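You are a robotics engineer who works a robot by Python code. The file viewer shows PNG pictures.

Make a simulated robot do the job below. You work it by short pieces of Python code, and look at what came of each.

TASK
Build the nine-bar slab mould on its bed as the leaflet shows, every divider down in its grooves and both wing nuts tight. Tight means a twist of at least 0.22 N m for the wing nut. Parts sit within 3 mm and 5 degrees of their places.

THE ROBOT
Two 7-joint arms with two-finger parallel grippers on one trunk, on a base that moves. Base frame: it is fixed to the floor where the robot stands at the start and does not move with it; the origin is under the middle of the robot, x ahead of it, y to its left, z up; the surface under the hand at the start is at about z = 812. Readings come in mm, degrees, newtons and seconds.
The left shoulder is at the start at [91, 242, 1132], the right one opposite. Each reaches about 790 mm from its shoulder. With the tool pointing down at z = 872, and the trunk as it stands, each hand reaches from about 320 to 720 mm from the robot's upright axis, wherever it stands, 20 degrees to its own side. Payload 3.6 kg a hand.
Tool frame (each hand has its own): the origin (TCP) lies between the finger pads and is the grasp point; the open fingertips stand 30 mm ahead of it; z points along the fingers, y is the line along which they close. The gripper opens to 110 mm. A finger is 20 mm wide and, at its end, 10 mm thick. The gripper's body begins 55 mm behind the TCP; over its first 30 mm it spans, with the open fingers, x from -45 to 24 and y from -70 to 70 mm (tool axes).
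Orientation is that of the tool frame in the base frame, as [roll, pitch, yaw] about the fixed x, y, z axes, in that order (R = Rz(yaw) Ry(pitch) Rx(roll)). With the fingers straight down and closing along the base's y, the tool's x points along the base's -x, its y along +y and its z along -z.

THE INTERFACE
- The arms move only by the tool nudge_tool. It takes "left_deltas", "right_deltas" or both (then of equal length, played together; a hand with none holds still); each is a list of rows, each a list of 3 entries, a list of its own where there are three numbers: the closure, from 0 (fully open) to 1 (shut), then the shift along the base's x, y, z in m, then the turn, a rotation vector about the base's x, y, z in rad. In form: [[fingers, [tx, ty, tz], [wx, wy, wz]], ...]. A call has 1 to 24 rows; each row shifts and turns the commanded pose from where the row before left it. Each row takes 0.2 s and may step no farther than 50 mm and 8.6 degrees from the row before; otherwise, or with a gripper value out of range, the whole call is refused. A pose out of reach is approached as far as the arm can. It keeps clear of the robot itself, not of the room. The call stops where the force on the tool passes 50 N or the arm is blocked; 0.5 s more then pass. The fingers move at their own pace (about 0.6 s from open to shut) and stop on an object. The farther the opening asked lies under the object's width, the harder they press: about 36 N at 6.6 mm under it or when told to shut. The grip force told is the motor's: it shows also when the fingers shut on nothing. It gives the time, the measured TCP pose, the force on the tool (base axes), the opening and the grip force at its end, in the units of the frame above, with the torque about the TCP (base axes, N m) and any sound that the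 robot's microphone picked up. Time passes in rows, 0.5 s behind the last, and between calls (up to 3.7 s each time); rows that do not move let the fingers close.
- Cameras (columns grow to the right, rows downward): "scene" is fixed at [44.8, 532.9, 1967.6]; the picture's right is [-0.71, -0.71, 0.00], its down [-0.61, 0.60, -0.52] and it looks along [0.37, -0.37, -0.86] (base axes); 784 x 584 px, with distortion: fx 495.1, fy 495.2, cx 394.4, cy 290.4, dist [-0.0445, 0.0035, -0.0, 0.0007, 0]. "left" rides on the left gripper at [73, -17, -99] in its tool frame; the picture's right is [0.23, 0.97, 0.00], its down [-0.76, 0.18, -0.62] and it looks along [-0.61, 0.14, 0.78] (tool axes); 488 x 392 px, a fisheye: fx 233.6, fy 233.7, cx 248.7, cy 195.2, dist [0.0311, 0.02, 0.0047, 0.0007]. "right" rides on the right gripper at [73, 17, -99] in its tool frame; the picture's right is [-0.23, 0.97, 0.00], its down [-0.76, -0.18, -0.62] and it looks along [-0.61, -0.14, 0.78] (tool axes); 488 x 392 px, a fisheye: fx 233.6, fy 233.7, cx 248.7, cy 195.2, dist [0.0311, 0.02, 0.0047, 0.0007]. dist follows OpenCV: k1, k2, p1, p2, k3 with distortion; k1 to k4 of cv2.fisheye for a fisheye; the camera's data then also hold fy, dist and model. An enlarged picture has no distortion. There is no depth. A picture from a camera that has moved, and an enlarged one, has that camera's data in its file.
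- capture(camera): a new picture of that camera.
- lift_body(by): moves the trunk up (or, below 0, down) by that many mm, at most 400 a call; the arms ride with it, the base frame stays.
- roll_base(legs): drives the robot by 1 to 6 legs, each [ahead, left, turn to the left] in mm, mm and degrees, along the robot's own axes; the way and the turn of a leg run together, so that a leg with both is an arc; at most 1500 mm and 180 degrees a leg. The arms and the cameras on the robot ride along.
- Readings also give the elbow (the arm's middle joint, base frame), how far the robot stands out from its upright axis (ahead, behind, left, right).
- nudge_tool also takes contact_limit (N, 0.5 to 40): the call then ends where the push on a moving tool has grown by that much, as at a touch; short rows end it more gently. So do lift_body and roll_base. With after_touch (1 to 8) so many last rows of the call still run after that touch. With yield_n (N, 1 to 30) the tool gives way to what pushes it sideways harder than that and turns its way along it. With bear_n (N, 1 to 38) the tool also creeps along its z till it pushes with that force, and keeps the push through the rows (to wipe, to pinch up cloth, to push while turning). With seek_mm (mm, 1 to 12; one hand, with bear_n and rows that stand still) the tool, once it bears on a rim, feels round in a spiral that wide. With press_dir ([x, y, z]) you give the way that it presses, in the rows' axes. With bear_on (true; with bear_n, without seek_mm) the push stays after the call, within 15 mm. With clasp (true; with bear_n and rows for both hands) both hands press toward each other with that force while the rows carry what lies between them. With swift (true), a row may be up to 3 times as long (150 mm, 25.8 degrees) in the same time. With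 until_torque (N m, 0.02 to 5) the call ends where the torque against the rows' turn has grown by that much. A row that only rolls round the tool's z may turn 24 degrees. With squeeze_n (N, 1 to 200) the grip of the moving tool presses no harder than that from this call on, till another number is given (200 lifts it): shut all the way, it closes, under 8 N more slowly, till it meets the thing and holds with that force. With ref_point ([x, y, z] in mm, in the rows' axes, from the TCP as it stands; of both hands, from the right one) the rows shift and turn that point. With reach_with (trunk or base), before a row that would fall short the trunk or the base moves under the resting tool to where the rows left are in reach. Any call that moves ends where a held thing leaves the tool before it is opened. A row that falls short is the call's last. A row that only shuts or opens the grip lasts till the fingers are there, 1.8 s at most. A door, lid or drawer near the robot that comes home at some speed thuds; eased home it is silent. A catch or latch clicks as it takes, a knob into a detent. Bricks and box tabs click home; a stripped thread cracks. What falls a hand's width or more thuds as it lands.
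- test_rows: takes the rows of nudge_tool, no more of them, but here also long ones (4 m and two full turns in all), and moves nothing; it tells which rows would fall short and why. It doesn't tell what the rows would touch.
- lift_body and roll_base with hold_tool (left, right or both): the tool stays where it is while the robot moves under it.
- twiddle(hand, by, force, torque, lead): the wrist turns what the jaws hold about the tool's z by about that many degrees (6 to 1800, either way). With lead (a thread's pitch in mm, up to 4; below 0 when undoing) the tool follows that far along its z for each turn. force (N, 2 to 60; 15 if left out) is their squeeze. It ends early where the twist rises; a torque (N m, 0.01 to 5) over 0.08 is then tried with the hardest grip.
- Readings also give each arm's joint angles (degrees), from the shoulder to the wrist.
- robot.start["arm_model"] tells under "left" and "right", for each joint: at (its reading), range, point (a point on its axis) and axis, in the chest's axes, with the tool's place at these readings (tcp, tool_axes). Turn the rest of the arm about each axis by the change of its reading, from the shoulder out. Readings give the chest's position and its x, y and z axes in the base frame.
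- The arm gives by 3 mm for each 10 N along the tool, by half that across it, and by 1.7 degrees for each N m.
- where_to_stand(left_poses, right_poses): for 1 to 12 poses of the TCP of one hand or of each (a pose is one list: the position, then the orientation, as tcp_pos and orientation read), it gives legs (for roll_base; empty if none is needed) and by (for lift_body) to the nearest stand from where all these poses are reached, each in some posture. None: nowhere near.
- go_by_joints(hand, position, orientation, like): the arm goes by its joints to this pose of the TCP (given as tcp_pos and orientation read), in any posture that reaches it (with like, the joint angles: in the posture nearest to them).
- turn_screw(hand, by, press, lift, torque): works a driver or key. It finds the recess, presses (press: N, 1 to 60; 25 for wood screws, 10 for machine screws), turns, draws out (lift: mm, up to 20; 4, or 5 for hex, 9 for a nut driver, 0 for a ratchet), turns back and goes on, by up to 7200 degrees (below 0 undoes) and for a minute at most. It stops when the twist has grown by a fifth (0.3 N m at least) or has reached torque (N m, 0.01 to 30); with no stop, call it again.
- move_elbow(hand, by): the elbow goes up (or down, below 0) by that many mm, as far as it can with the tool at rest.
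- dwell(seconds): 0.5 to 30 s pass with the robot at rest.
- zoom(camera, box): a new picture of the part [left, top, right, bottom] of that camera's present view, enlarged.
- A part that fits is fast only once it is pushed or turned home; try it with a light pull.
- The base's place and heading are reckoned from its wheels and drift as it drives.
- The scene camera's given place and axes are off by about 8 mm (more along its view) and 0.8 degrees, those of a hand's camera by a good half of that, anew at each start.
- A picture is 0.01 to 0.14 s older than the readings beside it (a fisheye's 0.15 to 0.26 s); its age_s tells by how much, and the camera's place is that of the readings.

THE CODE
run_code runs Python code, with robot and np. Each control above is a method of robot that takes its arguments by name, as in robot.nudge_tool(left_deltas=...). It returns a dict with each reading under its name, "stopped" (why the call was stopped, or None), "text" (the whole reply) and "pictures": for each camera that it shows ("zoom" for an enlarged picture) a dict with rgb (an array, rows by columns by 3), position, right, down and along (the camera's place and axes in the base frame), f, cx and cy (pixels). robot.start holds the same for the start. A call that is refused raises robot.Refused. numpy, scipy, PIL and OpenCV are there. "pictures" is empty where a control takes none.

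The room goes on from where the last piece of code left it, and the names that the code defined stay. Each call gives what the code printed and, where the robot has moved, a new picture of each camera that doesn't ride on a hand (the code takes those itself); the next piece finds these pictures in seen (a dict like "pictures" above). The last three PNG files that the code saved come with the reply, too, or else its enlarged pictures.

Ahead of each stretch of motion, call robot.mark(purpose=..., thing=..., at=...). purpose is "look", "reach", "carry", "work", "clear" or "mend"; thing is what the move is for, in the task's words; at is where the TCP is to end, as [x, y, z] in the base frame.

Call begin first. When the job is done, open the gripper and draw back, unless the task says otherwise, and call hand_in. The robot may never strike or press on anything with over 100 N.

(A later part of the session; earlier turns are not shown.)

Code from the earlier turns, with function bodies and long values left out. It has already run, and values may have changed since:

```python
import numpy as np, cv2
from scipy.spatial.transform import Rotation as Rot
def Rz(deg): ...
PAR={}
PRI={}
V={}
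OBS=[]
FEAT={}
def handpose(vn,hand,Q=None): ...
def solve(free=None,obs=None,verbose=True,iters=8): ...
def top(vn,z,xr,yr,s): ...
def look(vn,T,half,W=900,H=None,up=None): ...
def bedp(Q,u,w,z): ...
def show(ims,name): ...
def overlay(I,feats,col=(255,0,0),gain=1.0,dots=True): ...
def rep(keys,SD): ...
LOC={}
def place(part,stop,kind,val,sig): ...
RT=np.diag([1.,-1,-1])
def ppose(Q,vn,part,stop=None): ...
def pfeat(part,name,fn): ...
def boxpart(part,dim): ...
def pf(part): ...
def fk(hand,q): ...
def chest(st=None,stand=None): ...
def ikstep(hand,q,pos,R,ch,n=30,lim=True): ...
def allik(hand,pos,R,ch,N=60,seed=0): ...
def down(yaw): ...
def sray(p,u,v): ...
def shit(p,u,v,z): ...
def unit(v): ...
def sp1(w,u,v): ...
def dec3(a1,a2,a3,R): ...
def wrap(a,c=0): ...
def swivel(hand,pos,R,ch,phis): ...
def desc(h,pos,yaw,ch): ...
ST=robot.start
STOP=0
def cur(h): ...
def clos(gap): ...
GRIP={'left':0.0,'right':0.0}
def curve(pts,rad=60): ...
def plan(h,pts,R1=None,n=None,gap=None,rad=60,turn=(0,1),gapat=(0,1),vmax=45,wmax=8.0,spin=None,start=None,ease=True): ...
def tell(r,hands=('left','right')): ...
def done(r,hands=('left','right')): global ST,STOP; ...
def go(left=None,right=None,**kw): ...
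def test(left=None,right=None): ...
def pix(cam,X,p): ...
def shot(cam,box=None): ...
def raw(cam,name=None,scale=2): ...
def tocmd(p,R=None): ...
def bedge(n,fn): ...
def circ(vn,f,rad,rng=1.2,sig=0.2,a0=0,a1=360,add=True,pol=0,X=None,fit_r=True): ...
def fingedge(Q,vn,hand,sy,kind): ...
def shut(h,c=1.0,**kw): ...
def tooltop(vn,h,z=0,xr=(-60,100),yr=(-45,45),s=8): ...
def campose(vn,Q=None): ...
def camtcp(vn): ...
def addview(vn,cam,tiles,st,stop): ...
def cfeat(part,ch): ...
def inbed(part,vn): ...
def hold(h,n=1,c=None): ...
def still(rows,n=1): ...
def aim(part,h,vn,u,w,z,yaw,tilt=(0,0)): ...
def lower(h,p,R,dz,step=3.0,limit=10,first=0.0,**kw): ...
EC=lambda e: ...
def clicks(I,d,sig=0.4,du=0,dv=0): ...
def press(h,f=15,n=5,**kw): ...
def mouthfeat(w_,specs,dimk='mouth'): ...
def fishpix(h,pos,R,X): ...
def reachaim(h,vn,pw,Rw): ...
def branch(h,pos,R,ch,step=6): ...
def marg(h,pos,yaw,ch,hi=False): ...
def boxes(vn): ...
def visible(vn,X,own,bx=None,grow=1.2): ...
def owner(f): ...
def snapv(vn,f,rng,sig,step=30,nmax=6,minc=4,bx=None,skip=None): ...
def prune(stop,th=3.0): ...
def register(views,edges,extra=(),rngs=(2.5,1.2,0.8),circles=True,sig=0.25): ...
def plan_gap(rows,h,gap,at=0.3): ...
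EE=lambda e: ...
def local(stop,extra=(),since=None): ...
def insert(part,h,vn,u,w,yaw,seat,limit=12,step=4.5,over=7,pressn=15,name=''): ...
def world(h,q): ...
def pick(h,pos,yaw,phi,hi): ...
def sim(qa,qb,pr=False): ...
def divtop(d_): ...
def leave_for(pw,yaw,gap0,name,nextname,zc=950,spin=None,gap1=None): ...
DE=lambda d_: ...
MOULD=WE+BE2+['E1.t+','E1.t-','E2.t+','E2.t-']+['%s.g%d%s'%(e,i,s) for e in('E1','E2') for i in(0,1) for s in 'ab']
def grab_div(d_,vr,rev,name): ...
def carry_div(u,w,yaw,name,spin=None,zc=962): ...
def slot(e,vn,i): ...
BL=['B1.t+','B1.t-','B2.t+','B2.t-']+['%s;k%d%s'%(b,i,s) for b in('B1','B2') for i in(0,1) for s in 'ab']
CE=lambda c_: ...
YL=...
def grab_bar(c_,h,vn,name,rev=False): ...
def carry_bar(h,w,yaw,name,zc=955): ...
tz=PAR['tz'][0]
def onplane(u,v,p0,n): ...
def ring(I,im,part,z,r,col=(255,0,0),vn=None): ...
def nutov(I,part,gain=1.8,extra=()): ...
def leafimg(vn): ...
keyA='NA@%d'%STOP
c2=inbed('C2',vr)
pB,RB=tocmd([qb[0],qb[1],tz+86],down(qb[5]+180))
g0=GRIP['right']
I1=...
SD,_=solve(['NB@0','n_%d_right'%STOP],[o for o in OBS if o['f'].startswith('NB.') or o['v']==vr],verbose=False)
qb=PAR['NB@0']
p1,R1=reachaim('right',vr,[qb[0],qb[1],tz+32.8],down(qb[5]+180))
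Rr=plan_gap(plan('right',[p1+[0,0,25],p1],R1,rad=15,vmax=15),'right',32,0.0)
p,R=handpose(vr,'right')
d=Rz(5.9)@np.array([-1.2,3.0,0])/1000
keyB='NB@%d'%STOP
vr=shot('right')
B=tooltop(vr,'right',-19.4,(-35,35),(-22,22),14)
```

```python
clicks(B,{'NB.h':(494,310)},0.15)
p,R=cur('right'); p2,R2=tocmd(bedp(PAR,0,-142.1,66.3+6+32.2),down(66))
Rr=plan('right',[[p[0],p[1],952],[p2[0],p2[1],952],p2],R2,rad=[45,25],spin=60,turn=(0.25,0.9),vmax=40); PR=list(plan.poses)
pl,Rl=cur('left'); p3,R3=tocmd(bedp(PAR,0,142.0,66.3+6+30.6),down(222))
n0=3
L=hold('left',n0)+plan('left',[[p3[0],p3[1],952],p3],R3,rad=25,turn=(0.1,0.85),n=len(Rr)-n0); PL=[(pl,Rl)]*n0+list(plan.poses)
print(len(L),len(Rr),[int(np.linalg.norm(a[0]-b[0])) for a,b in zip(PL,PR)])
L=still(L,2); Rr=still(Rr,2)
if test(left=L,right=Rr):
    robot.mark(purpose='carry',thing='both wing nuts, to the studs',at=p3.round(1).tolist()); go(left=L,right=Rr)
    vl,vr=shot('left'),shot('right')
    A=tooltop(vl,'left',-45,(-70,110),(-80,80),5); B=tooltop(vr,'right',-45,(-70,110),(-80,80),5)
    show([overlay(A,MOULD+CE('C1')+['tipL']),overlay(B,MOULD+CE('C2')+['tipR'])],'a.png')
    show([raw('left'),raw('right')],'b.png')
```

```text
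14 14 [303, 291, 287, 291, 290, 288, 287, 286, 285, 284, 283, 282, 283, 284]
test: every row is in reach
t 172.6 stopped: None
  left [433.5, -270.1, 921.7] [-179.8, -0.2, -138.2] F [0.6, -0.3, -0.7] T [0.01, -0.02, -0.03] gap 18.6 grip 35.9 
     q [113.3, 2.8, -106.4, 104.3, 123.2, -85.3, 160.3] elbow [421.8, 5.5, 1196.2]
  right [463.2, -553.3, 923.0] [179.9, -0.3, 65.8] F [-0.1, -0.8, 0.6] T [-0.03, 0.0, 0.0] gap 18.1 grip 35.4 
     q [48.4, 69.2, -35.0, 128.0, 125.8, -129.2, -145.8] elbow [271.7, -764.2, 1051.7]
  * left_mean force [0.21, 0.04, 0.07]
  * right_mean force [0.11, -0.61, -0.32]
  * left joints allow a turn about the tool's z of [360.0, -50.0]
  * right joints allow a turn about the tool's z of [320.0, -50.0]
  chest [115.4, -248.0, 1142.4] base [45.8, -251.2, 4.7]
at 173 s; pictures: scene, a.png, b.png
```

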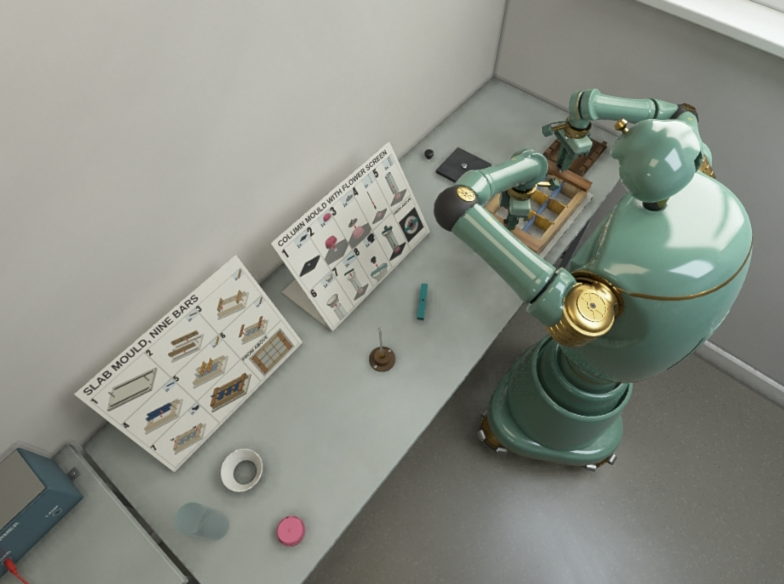

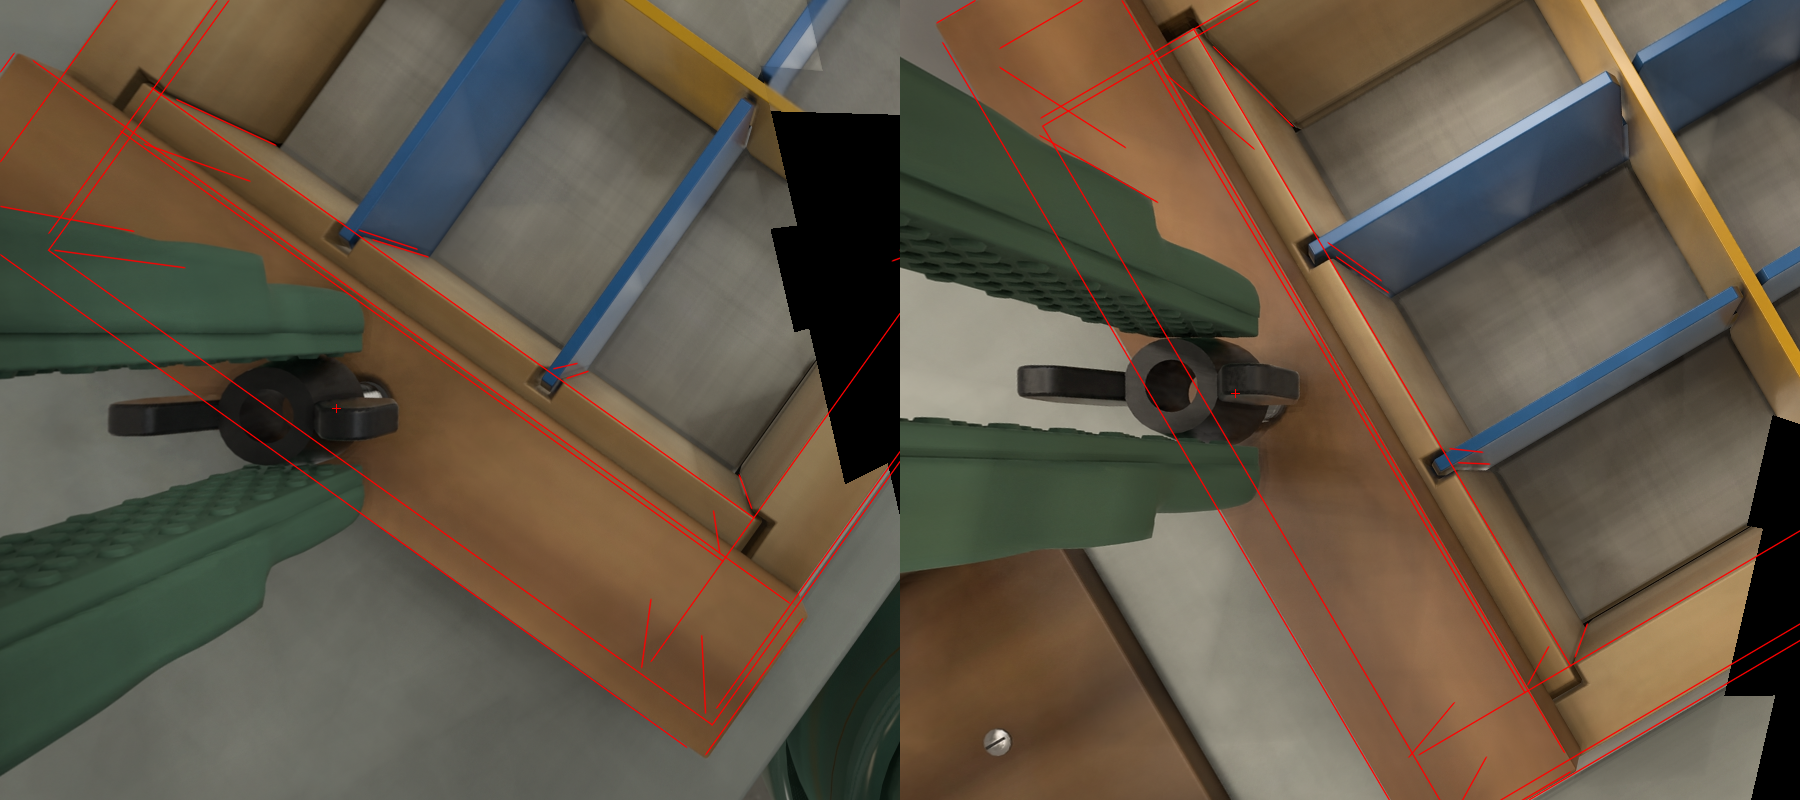

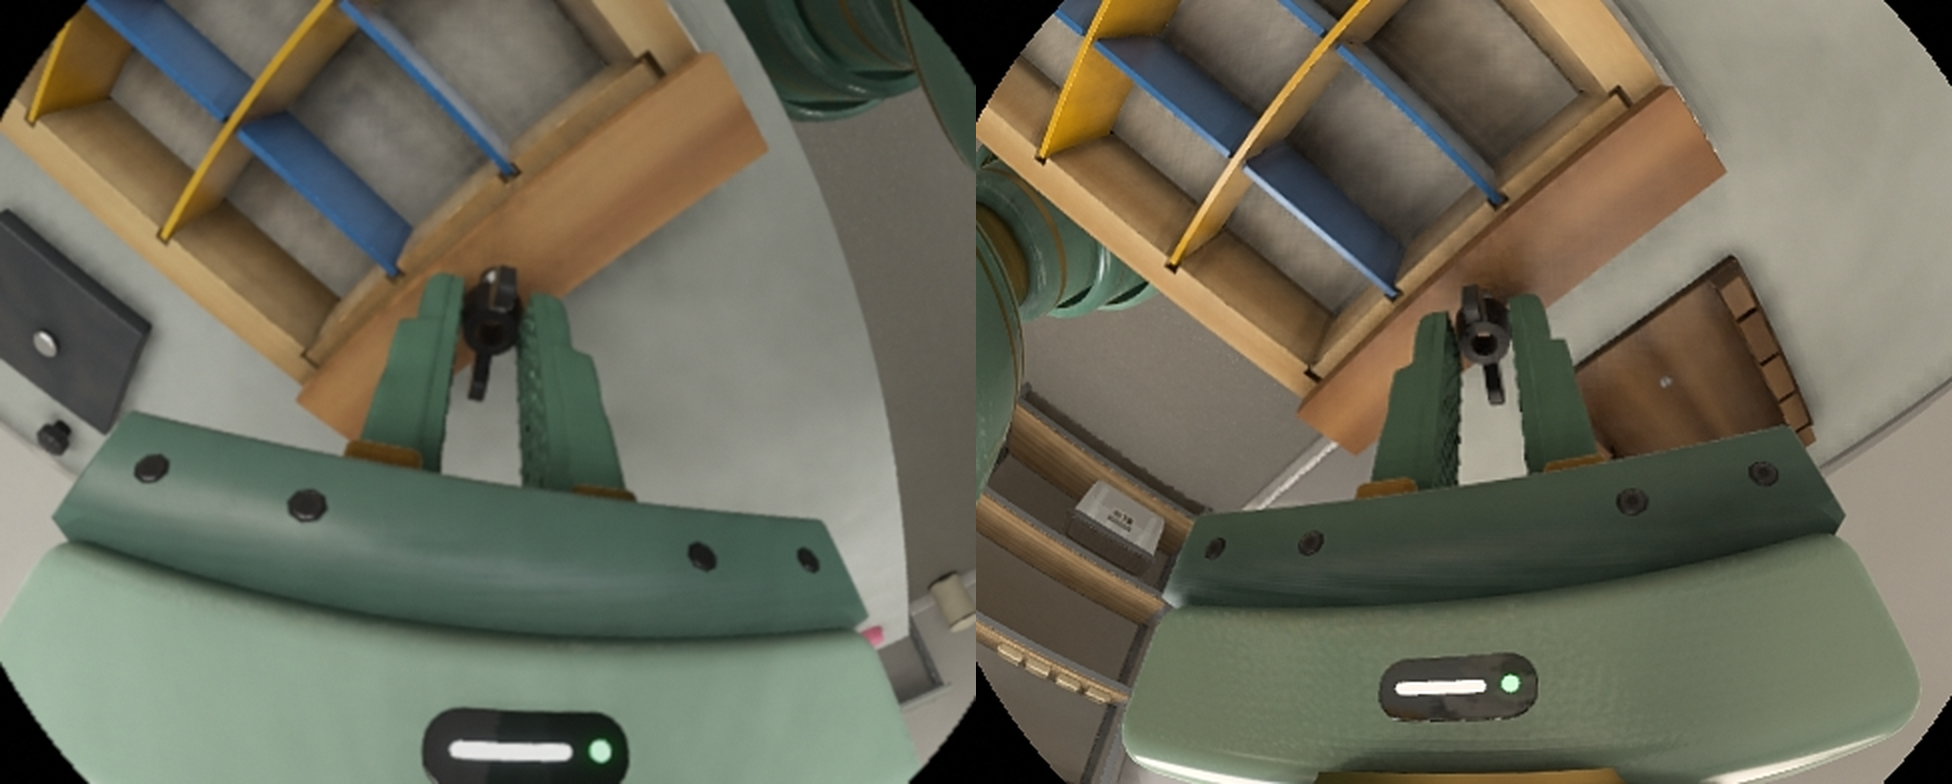

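```python
PAR[keyA][:]=[-0.15,-0.1,-17.9,0,0,0.5]; PRI[keyA]=(PAR[keyA].copy(),PRI[keyA][1])
PAR[keyB][:]=[0.3,-0.1,-19.4,0,0,179]; PRI[keyB]=(PAR[keyB].copy(),PRI[keyB][1])
kC1=LOC['C1'][-1][2]; kC2=LOC['C2'][-1][2]
SD=register([vl,vr],MOULD+BL+YL+CE('C1')+CE('C2'),[kC1,kC2],rngs=(2.5,1.2,0.8))
rep([kC1,kC2,'n_%d_left'%STOP,'n_%d_right'%STOP],SD)
print('NA',inbed('NA',vl)); print('NB',inbed('NB',vr))
A=tooltop(vl,'left',-19.4,(-35,35),(-22,22),14); B=tooltop(vr,'right',-19.4,(-35,35),(-22,22),14)
def studov(I,im,w):
    for z,r,col in((66.3,3.0,(255,255,0)),(65.3,4.0,(255,160,0)),(56.7,4.0,(0,200,255))):
        for a in np.radians(np.arange(0,360,15)):
            uv=I.uv(bedp(PAR,r*np.cos(a),w+r*np.sin(a),z)); cv2.circle(im,(int(round(uv[0])),int(round(uv[1]))),1,col,-1)
    return im
show([studov(A,nutov(A,'NA',1.8),142.0),studov(B,nutov(B,'NB',1.8),-142.1)],'a.png')
```

```text
registered ['l69', 'r69'] points 128 dropped 0 rms 0.69
C1@59 [  0.11 141.52  56.57  -0.15  -0.13 180.03] +- [0.26 0.16 0.28 0.1  0.1  0.11]
C2@65 [  -0.44 -142.43   56.66   -0.01   -0.02 -179.87] +- [0.21 0.15 0.3  0.1  0.1  0.1 ]
n_69_left [ 0.53 -0.36 -0.48  0.1   0.14 -0.06] +- [0.15 0.13 0.2  0.08 0.1  0.05]
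n_69_right [ 0.39  0.12 -0.44 -0.05  0.33  0.12] +- [0.14 0.13 0.19 0.08 0.08 0.04]
NA [   1.88  141.57   85.46    0.04   -0.25 -143.97]
NB [   0.88 -142.41   85.2    -0.19    0.13 -121.28]
at 173 s; pictures: a.png
```

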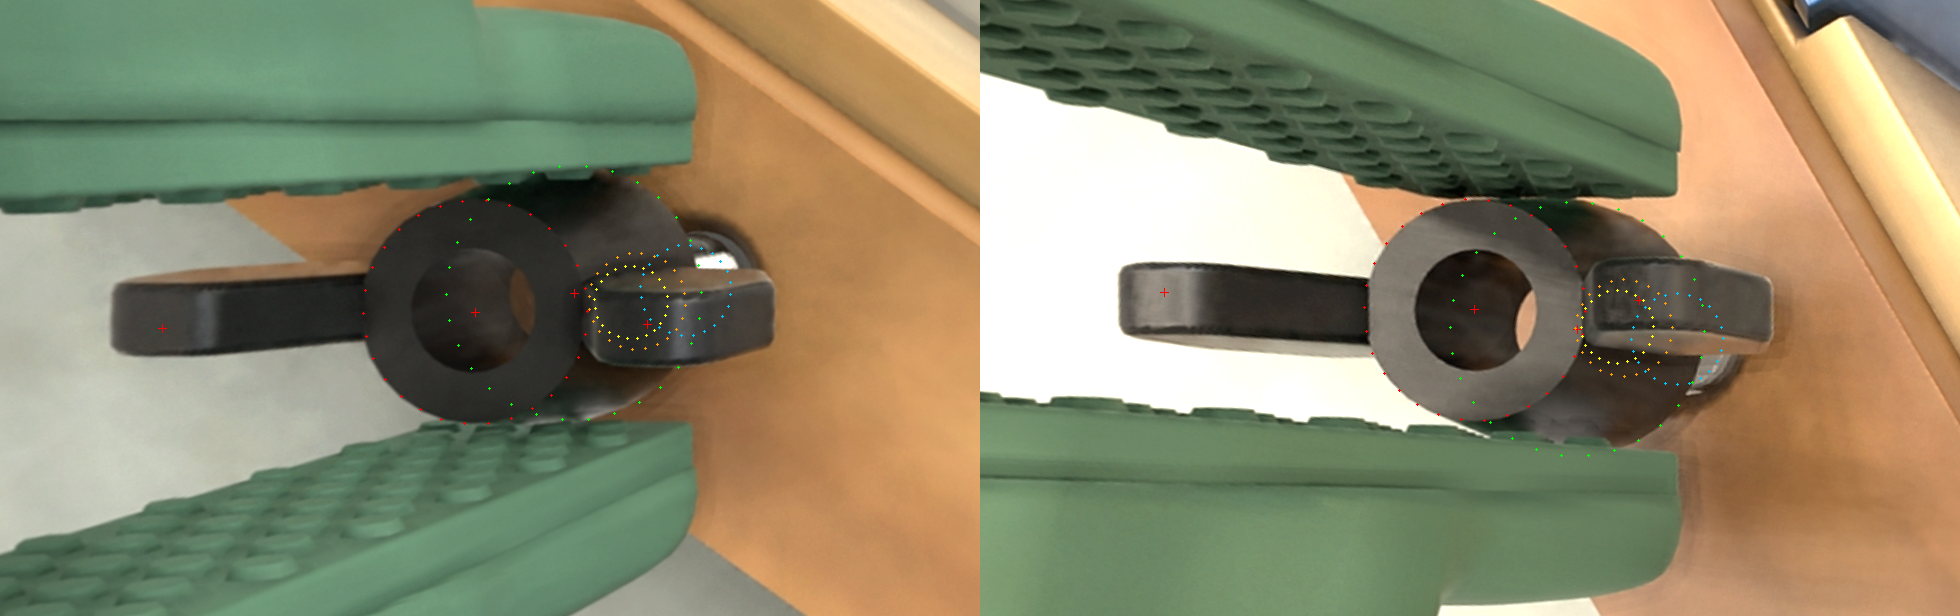

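```python
def nutrow(part,h,vn,w,z):
    c=inbed(part,vn); p,R=aim(part,h,vn,0,w,z,c[5]); p0,R0=cur(h)
    return [[GRIP[h],((p-p0)/1000).tolist(),Rot.from_matrix(R@R0.T).as_rotvec().tolist()]]
WL,WR=141.9,-142.0
L=nutrow('NA','left',vl,WL,81.6); Rr=nutrow('NB','right',vr,WR,81.6); print(L,Rr)
robot.mark(purpose='carry',thing='both wing nuts, onto the studs',at=(cur('left')[0]-[0,0,7]).round(1).tolist())
go(left=still(L,2),right=still(Rr,2))
vl,vr=shot('left'),shot('right')
ALL=MOULD+BL+YL+CE('C1')+CE('C2')
SD=register([vl,vr],ALL,rngs=(2.0,1.2,0.8))
print('NA',inbed('NA',vl)); print('NB',inbed('NB',vr))
```

```text
[[1.0, [-0.0019488385631967731, 6.18826752281052e-05, -0.003855623495368036], [0.0034642206488079753, -0.0027241890451561637, -1.5935495225367162e-06]]] [[1.0, [-0.0009603979882993485, 0.00038161579436371085, -0.0035955100764036843], [-0.0034756235492749837, -0.001970084699149852, -3.7675661438436637e-06]]]
t 173.2 stopped: None
  left [432.2, -269.2, 916.6] [180.0, 0.4, -138.2] F [-0.4, 0.4, 0.4] T [0.03, -0.01, 0.02] gap 18.6 grip 36.0 
     q [113.2, 2.5, -106.9, 104.6, 122.5, -85.0, 161.0] elbow [422.0, 4.0, 1193.8]
  right [461.5, -553.7, 919.4] [179.9, -0.3, 65.8] F [-0.3, -0.1, 0.9] T [-0.01, 0.01, 0.0] gap 18.1 grip 35.7 
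     q [47.7, 69.2, -34.8, 128.1, 125.1, -128.7, -146.2] elbow [269.6, -762.8, 1049.7]
  * left_mean force [0.14, 0.05, -0.4]
  * right_mean force [0.12, -0.09, -0.4]
  * left joints allow a turn about the tool's z of [360.0, -60.0]
  * right joints allow a turn about the tool's z of [320.0, -50.0]
  chest [115.4, -247.9, 1142.4] base [45.8, -251.2, 4.7]
registered ['l70', 'r70'] points 125 dropped 0 rms 0.69
NA [   0.81  142.11   81.06   -0.03    0.31 -143.95]
NB [  -0.14 -142.52   82.54   -0.21    0.16 -121.26]
at 173 s; pictures: scene, 2689_zoom.png, 2690_zoom.png, 2691_zoom.png
```

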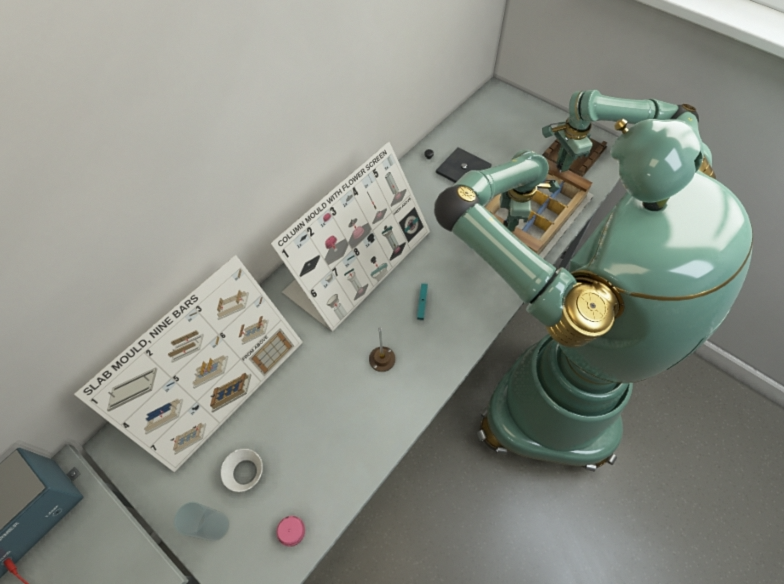

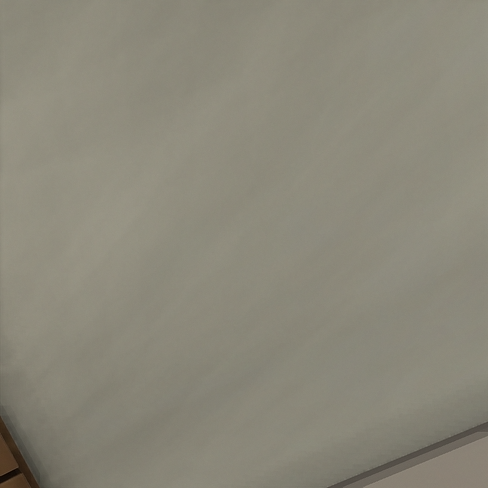

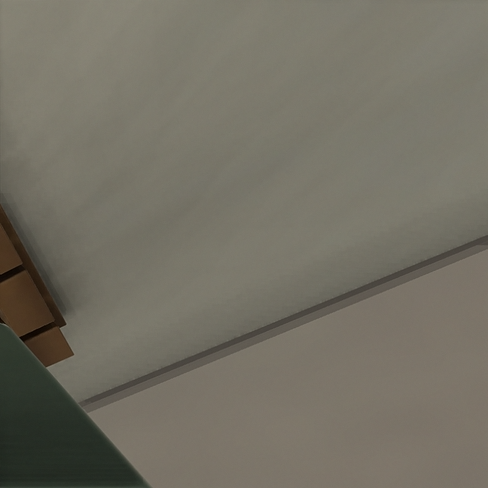

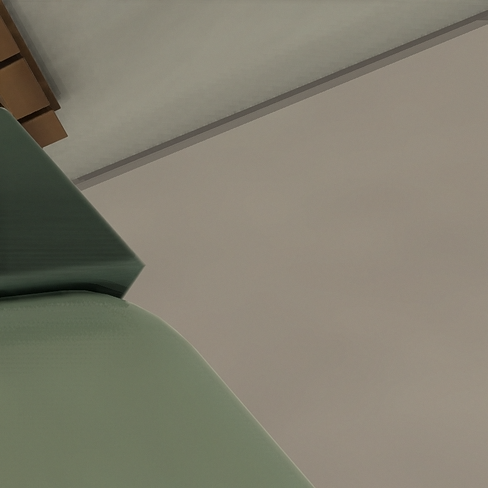

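```python
def showH(h,vn,part,w,gain=1.8):
    I=tooltop(vn,h,-19.4,(-35,35),(-22,22),14); return studov(I,nutov(I,part,gain),w)
r0=nutrow('NA','left',vl,WL,80.3)
rows=r0+[[1.0,[0,0,-0.001],[0,0,0]] for _ in range(9)]
go(left=rows,contact_limit=4)
vl=shot('left'); SD=register([vl],ALL,rngs=(2.0,1.2,0.8)); print('NA',inbed('NA',vl))
show([showH('left',vl,'NA',WL)],'a.png')
```

```text
t 175.4 stopped: stopped in row 8 (left hand): the force on the tool changed by as much as was asked; the commanded pose now lies on the row's line, as far along as the tool got
  left [431.7, -270.9, 911.6] [-179.9, 0.0, -138.2] F [2.4, 0.7, 1.8] T [0.01, -0.06, 0.0] gap 18.6 grip 36.3 
     q [112.3, 2.4, -107.3, 104.5, 121.5, -84.3, 160.8] elbow [421.2, 6.0, 1192.7]
  * left joints allow a turn about the tool's z of [360.0, -60.0]
  * stopped in row 8 (left hand) the force on the tool changed by as much as was asked; the commanded pose now lies on the row's line, as far along as the tool got
  chest [115.6, -247.9, 1142.4] base [45.8, -251.1, 4.7]
registered ['l71'] points 53 dropped 0 rms 0.63
NA [   0.55  141.46   74.88   -0.     -0.13 -143.92]
at 175 s; pictures: scene, a.png
```

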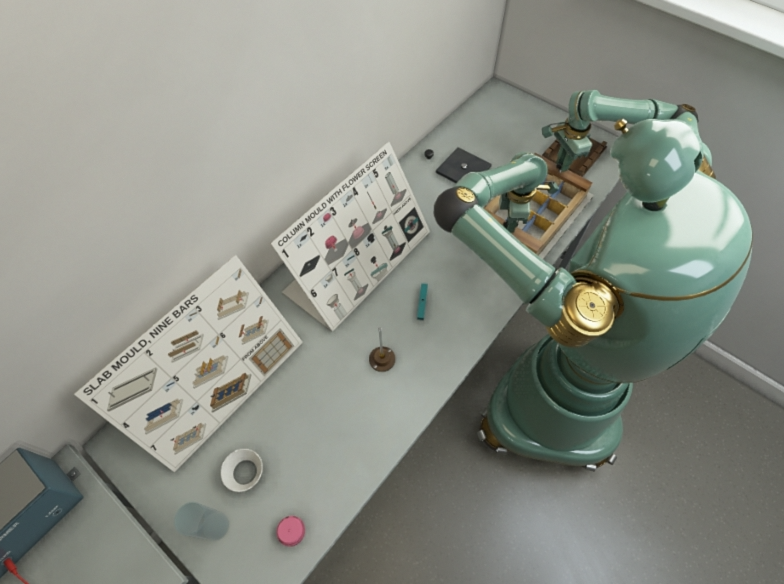

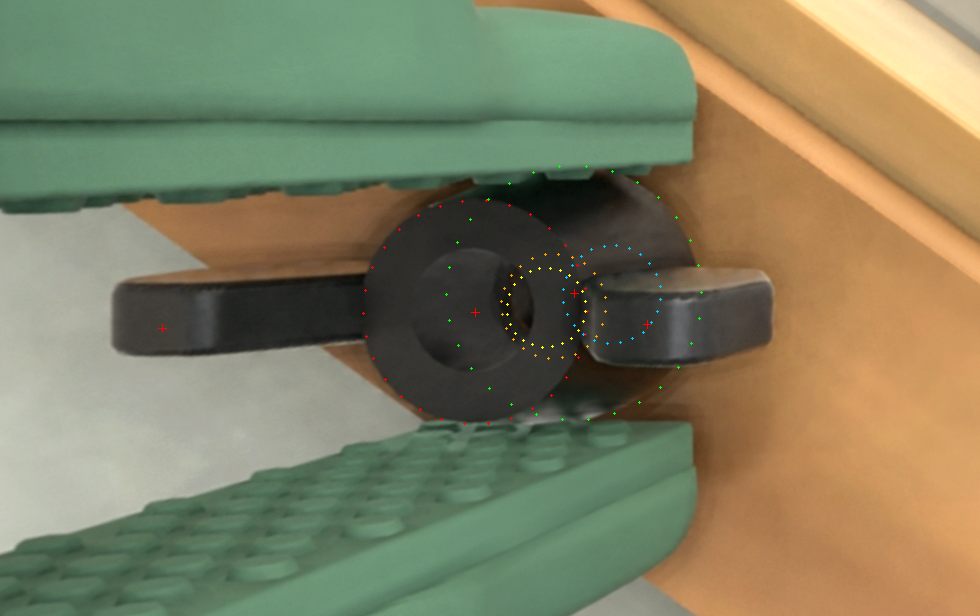

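```python
vr=shot('right'); SD=register([vr],ALL,rngs=(2.0,1.2,0.8)); c=inbed('NB',vr); print('NB',c)
rows=nutrow('NB','right',vr,WR,c[2]-1.5)+[[1.0,[0,0,-0.001],[0,0,0]] for _ in range(10)]
go(right=rows,contact_limit=4)
vr=shot('right'); SD=register([vr],ALL,rngs=(2.0,1.2,0.8)); print('NB',inbed('NB',vr))
show([showH('right',vr,'NB',WR,1.4)],'a.png')
```

```text
registered ['r71'] points 121 dropped 0 rms 0.68
NB [   0.69 -142.14   82.17   -0.21    0.14 -121.29]
t 177.2 stopped: stopped in row 7 (right hand): the force on the tool changed by as much as was asked; the commanded pose now lies on the row's line, as far along as the tool got
  right [461.5, -552.7, 916.0] [179.8, -0.3, 65.8] F [-0.3, 1.0, 0.0] T [-0.03, 0.03, -0.03] gap 18.1 grip 35.0 
     q [46.7, 69.1, -34.6, 128.2, 123.9, -128.0, -146.7] elbow [270.2, -765.5, 1049.7]
  * right joints allow a turn about the tool's z of [320.0, -50.0]
  * stopped in row 7 (right hand) the force on the tool changed by as much as was asked; the commanded pose now lies on the row's line, as far along as the tool got
  chest [115.3, -247.9, 1142.3] base [45.7, -251.1, 4.7]
registered ['r72'] points 65 dropped 0 rms 0.71
NB [  -0.24 -141.96   78.37   -0.14    0.13 -121.29]
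at 177 s; pictures: scene, a.png
```

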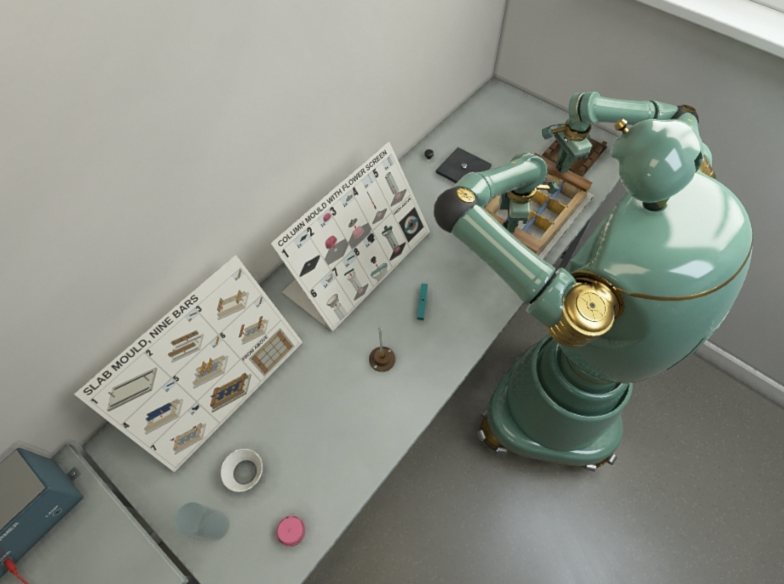

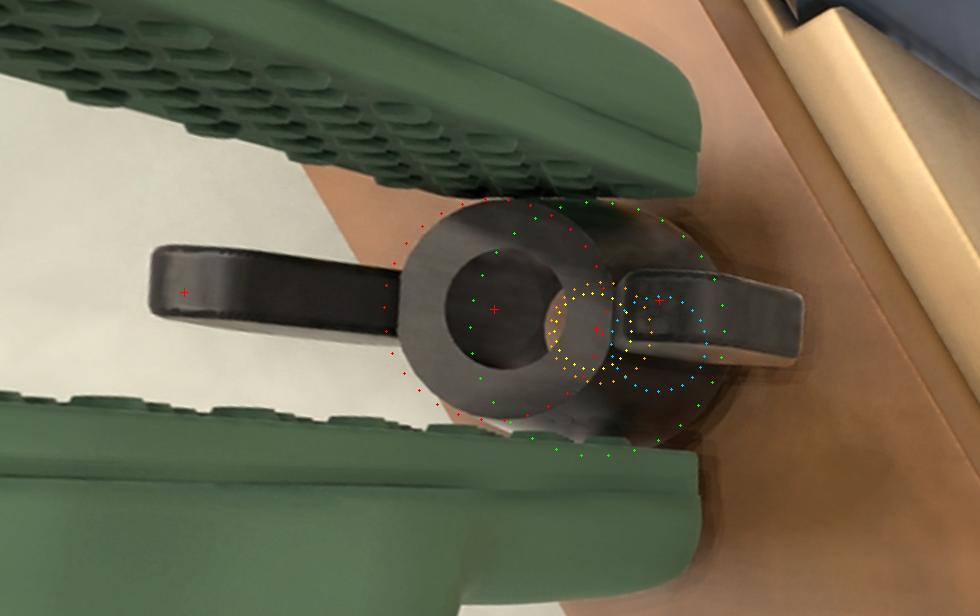

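```python
def roll(h,deg,c=None,step=22.5):
    """rows that only roll round the tool's z; positive tightens (clockwise from above)"""
    n=int(np.ceil(abs(deg)/step-1e-9)); ax=cur(h)[1][:,2]
    return [[GRIP[h] if c is None else c,[0,0,0],(ax*np.radians(deg/n)).tolist()] for _ in range(n)]
def vroll(h,deg,c=None,step=22.5):
    n=int(np.ceil(abs(deg)/step-1e-9))
    return [[GRIP[h] if c is None else c,[0,0,0],[0,0,-np.radians(deg/n)]] for _ in range(n)]
L=hold('left',2)+vroll('left',270,step=18)
print(test(left=L))
robot.mark(purpose='work',thing='left wing nut, started on its thread',at=cur('left')[0].round(1).tolist())
r=go(left=L,bear_n=4,until_torque=0.15); print(r['text'])
vl=shot('left'); SD=register([vl],ALL,rngs=(2.5,1.2,0.8)); print('NA',inbed('NA',vl))
show([showH('left',vl,'NA',WL)],'a.png')
```

```text
test: every row is in reach
True
t 181.1 stopped: None
  left [432.2, -271.7, 911.7] [-179.8, -0.1, -48.3] F [2.4, -0.1, 1.2] T [0.01, 0.03, 0.01] gap 18.6 grip 35.8 
     q [79.9, 3.6, -77.1, 104.3, 121.2, -134.1, -87.2] elbow [406.9, 9.9, 1032.7]
  * left joints allow a turn about the tool's z of [100.0, -330.0]
  chest [115.6, -247.8, 1142.4] base [45.8, -251.1, 4.7]
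clock: 181.1
left_tcp_pos: [432.2, -271.7, 911.7]
left_orientation: [-179.8, -0.1, -48.3]
left_force: [2.4, -0.1, 1.2]
left_torque: [0.01, 0.03, 0.01]
left_finger_gap: 18.6
left_grasp_force: 35.8
left_joint angles: [79.9, 3.6, -77.1, 104.3, 121.2, -134.1, -87.2]
left_elbow: [406.9, 9.9, 1032.7]
right_tcp_pos: [461.8, -552.6, 915.9]
right_orientation: [179.9, -0.3, 65.8]
right_force: [0.3, -0.5, 0.8]
right_torque: [-0.03, -0.03, 0.0]
right_finger_gap: 18.1
right_grasp_force: 35.9
right_joint angles: [46.7, 69.1, -34.7, 128.2, 123.9, -128.0, -146.7]
right_elbow: [270.2, -765.5, 1049.7]
left joints allow a turn about the tool's z of: [100.0, -330.0]
trunk travel left (down, up): [-255.0, 508.0]
robot x, y, heading: [45.8, -251.1, 4.7]
stands out: [467.0, 293.0, 303.0, 603.0]
chest position: [115.6, -247.8, 1142.4]
chest axes: [[0.9785, 0.0776, -0.1912], [-0.079, 0.9969, 0.0002], [0.1906, 0.015, 0.9815]]
registered ['l73'] points 22 dropped 2 rms 1.16
NA [  0.39 139.34  74.95   0.31   0.33 -53.54]
at 181 s; pictures: scene, a.png
```

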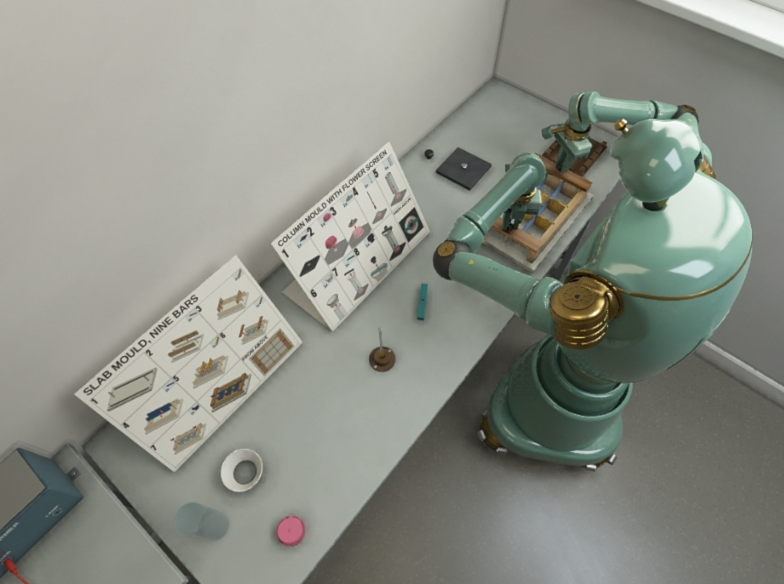

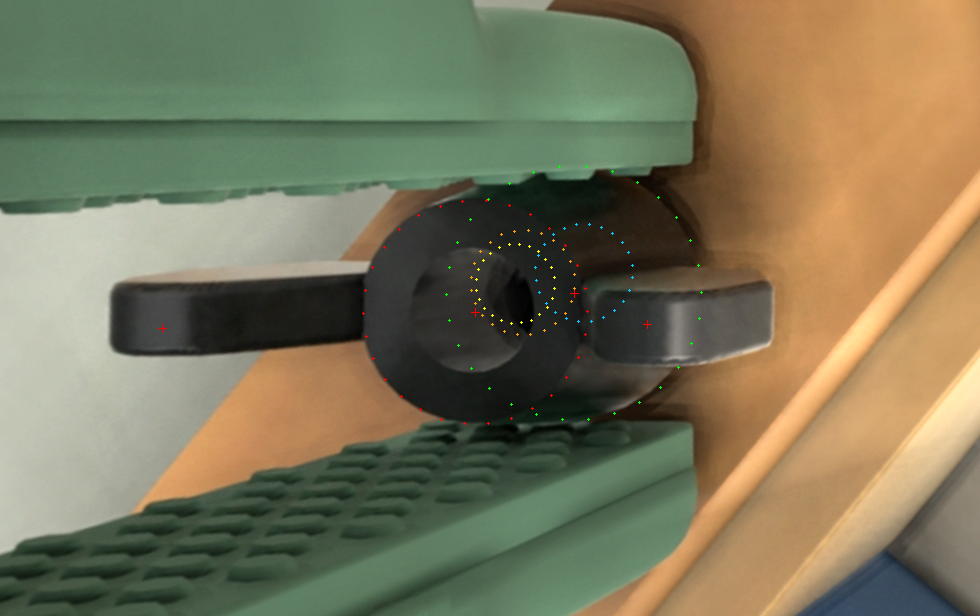

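```python
A=tooltop(vl,'left',-45,(-70,130),(-100,100),5)
show([overlay(A,ALL+['tipL'])],'a.png')
```

```text
at 181 s; pictures: a.png
```

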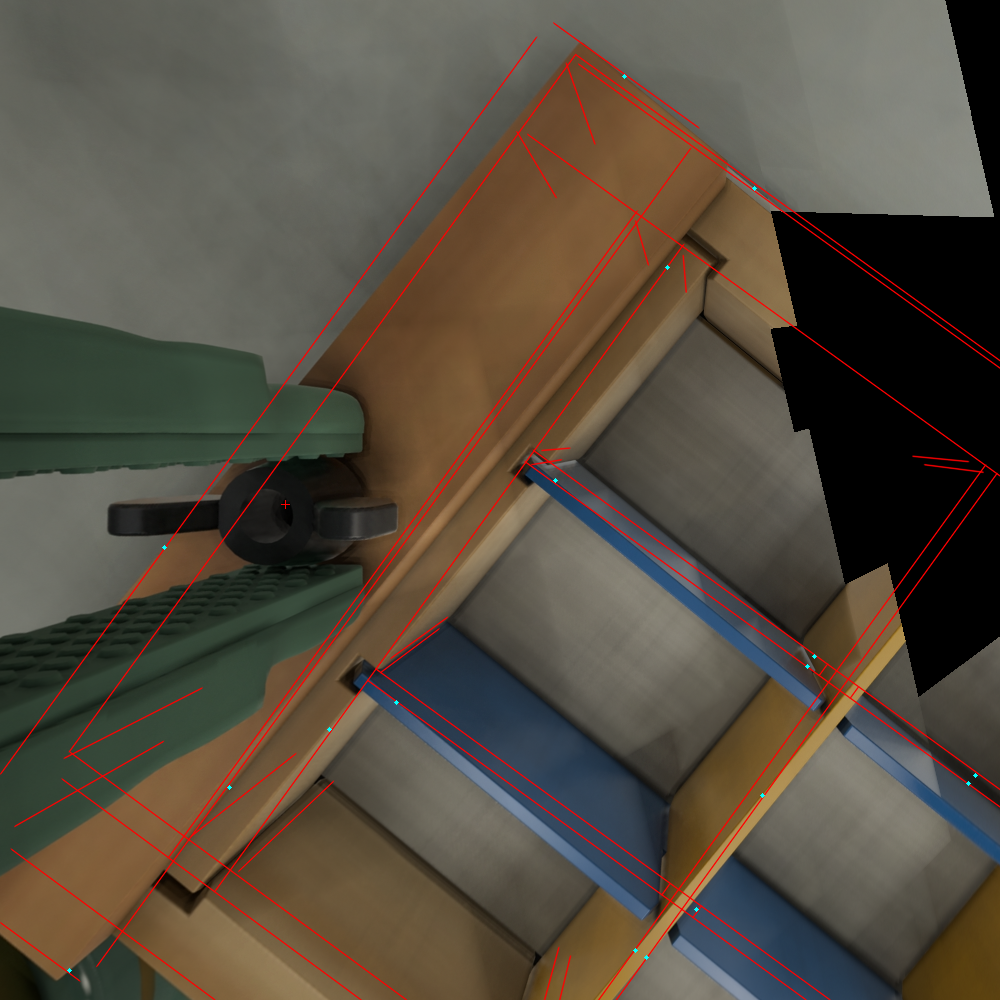

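```python
def regfree(vn,h,guesses=(0,1,2,3,4,5,6)):
    k='n_%d_%s'%(V[vn]['stop'],h); best=None
    for g in guesses:
        PAR[k][:]=[0,0,0,0,0,g]; bx=boxes(vn)
        n=sum(len(snapv(vn,f,1.5,0.25,bx=bx)) for f in BL+YL)
        if best is None or n>best[0]: best=(n,g)
    PAR[k][:]=[0,0,0,0,0,best[1]]; s=PRI[k][1].copy(); s[5]=2.0; PRI[k]=(PAR[k].copy(),s)
    SD=register([vn],ALL,rngs=(2.5,1.5,1.0,0.8)); print(best,PAR[k]); return SD
regfree(vl,'left'); print('NA',inbed('NA',vl))
A=tooltop(vl,'left',-45,(-70,130),(-100,100),4)
show([overlay(A,ALL+['tipL']),showH('left',vl,'NA',WL)],'a.png')
```

```text
registered ['l73'] points 64 dropped 1 rms 0.92
(34, 5) [ 1.25  1.03 -2.07  0.01  0.42  3.88]
NA [  1.04 141.39  73.87  -0.1    0.19 -50.13]
at 181 s; pictures: a.png
```

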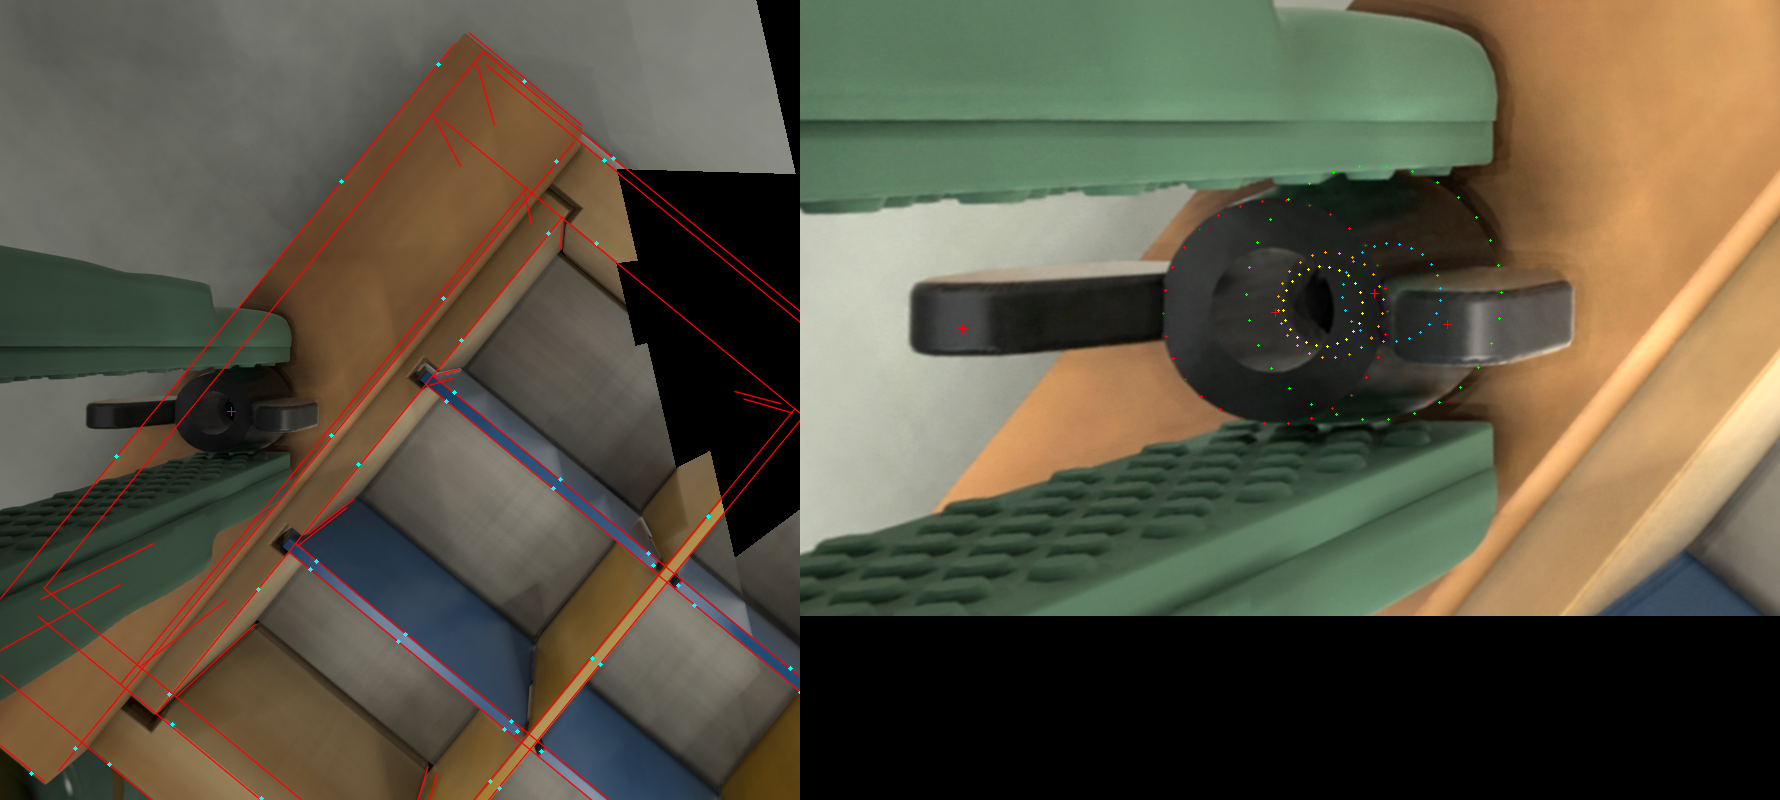

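```python
Rr=hold('right',2)+vroll('right',270,step=18)+hold('right',1)
print(test(right=Rr))
robot.mark(purpose='work',thing='right wing nut, started on its thread',at=cur('right')[0].round(1).tolist())
r=go(right=Rr,bear_n=4,until_torque=0.15)
vr=shot('right'); regfree(vr,'right',(0,1,2)); print('NB',inbed('NB',vr))
B=tooltop(vr,'right',-45,(-70,130),(-100,100),4)
show([overlay(B,ALL+['tipR']),showH('right',vr,'NB',WR,1.4)],'a.png')
```

```text
test: every row is in reach
True
t 185.0 stopped: None
  right [462.4, -552.8, 912.3] [179.4, 0.2, 155.9] F [5.2, 0.9, 3.6] T [-0.11, -0.08, 0.0] gap 17.9 grip 35.5 
     q [72.4, 75.7, -65.5, 127.8, 118.4, -110.7, 115.0] elbow [273.8, -772.5, 1101.4]
  * right joints allow a turn about the tool's z of [60.0, -310.0]
  chest [115.3, -247.4, 1141.9] base [45.8, -251.2, 4.7]
registered ['r74'] points 70 dropped 0 rms 0.57
(38, 2) [ 1.84  0.08  0.62 -0.14  0.28  3.16]
NB [   1.2  -141.97   75.56    0.37    0.01  -28.14]
at 185 s; pictures: scene, a.png
```

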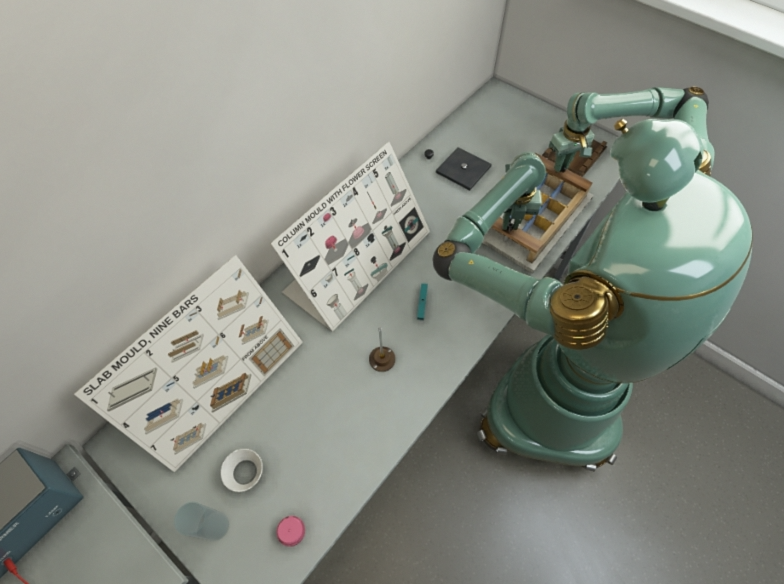

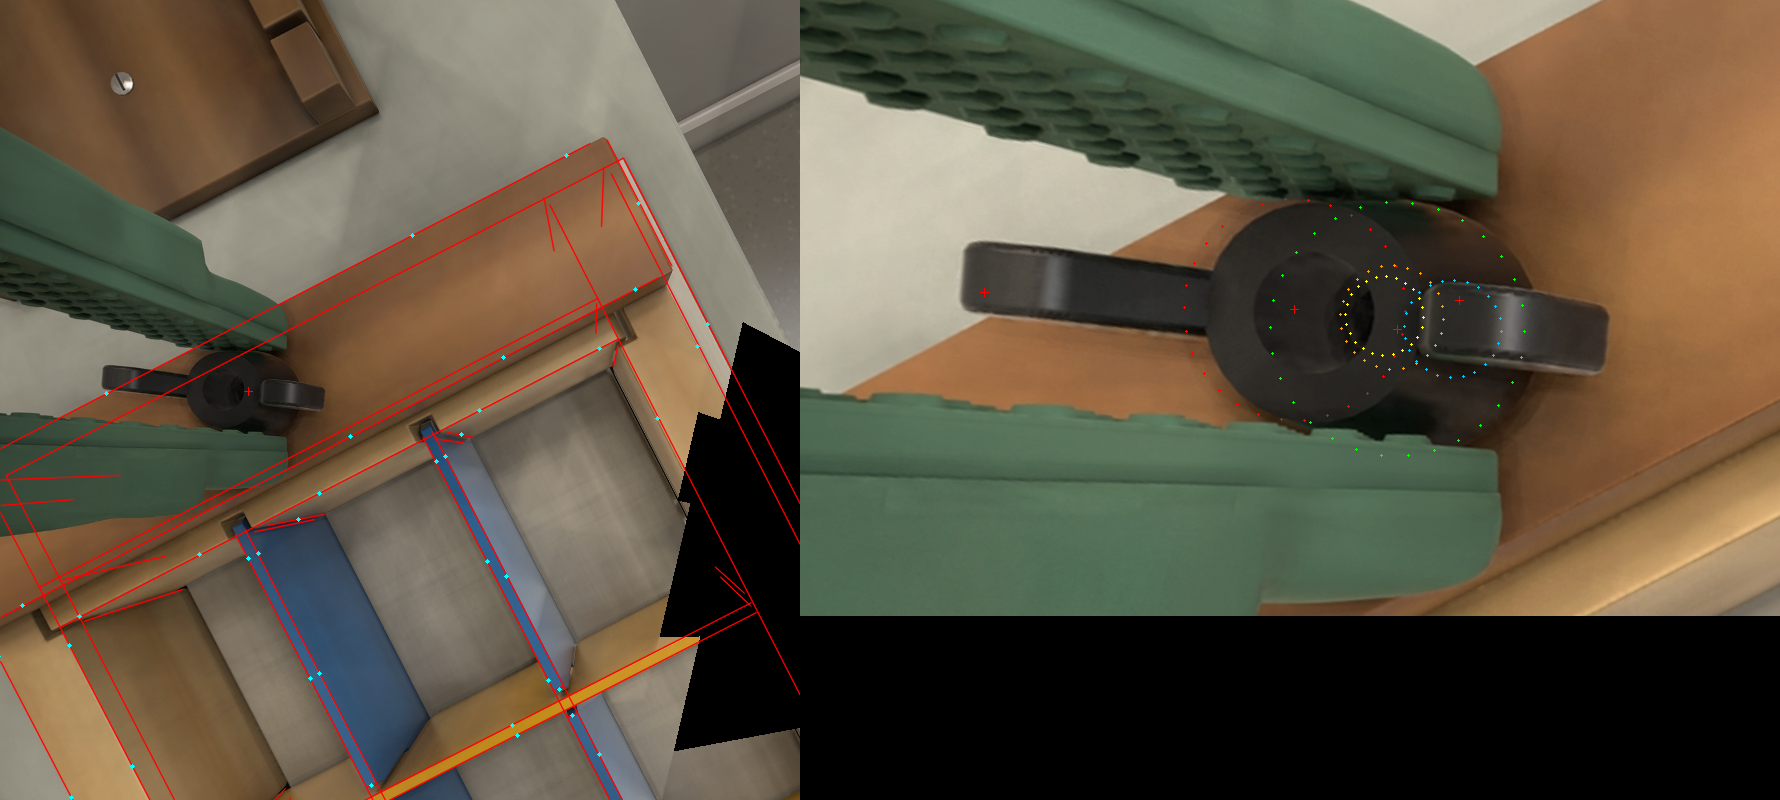

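```python
def rrows(c,degs,dz=0,dxy=(0,0)):
    rows=[[c,[0,0,0],[0,0,-np.radians(a)]] for a in degs]
    rows[0][1]=[dxy[0]/1000,dxy[1]/1000,dz/1000]; return rows
BACK=[-8.4,-23.6,-23.6,-23.6,-23.6,-23.6,-23.6,-22,-8]; FWD=[11,23.5,23.5,23.5,23.5,23.5,23.5,20,8]
print(sum(BACK),sum(FWD))
def regrip(dz,dxy={},extra={}):
    a={}
    for h in dz:
        b=np.array(BACK); b[-2]-=extra.get(h,0)/2*0; 
        if extra.get(h): b[1:-1]-=extra[h]/7
        a[h]=[[clos(53),[0,0,0],[0,0,0]]]+rrows(clos(53),b,dz[h],dxy.get(h,(0,0)))+[[1.0,[0,0,0],[0,0,0]]]
    return a
def brief(r,hands):
    global ST,STOP
    ST=r; STOP+=1
    print('t',r['clock'],r['stopped'],[(k,r[k]) for k in r if 'sound' in k or 'heard' in k])
    for h in hands: print('  ',h,r[h+'_tcp_pos'],r[h+'_orientation'],'F',r[h+'_force'],'T',r[h+'_torque'],'gap',r[h+'_finger_gap'],'elbow',r[h+'_elbow'])
    return r
def run(a,**kw):
    r=robot.nudge_tool(**{h+'_deltas':a[h] for h in a},**kw)
    for h in a: GRIP[h]=a[h][-1][0]
    return brief(r,list(a))
a=regrip({'left':-0.3,'right':-1.2},extra={'right':-5})
ok=test(left=a['left']+rrows(1.0,FWD),right=a['right']+rrows(1.0,FWD))
if ok:
    robot.mark(purpose='work',thing='both wing nuts, run down',at=cur('left')[0].round(1).tolist())
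    r=run(a)
    vl,vr=shot('left'),shot('right')
    show([showH('left',vl,'NA',WL),showH('right',vr,'NB',WR,1.4)],'a.png')
```

```text
-180.0 180.0
test: every row is in reach
t 189.4 None []
   left [431.9, -271.3, 911.5] [-180.0, -0.2, 131.8] F [1.3, 2.8, 1.3] T [0.14, -0.12, -0.04] gap 18.6 elbow [427.4, 14.5, 1156.1]
   right [461.3, -550.1, 910.7] [179.4, 0.0, -29.0] F [-1.0, 0.8, -0.6] T [0.02, 0.0, 0.0] gap 18.6 elbow [275.1, -768.8, 1073.6]
at 189 s; pictures: scene, a.png
```

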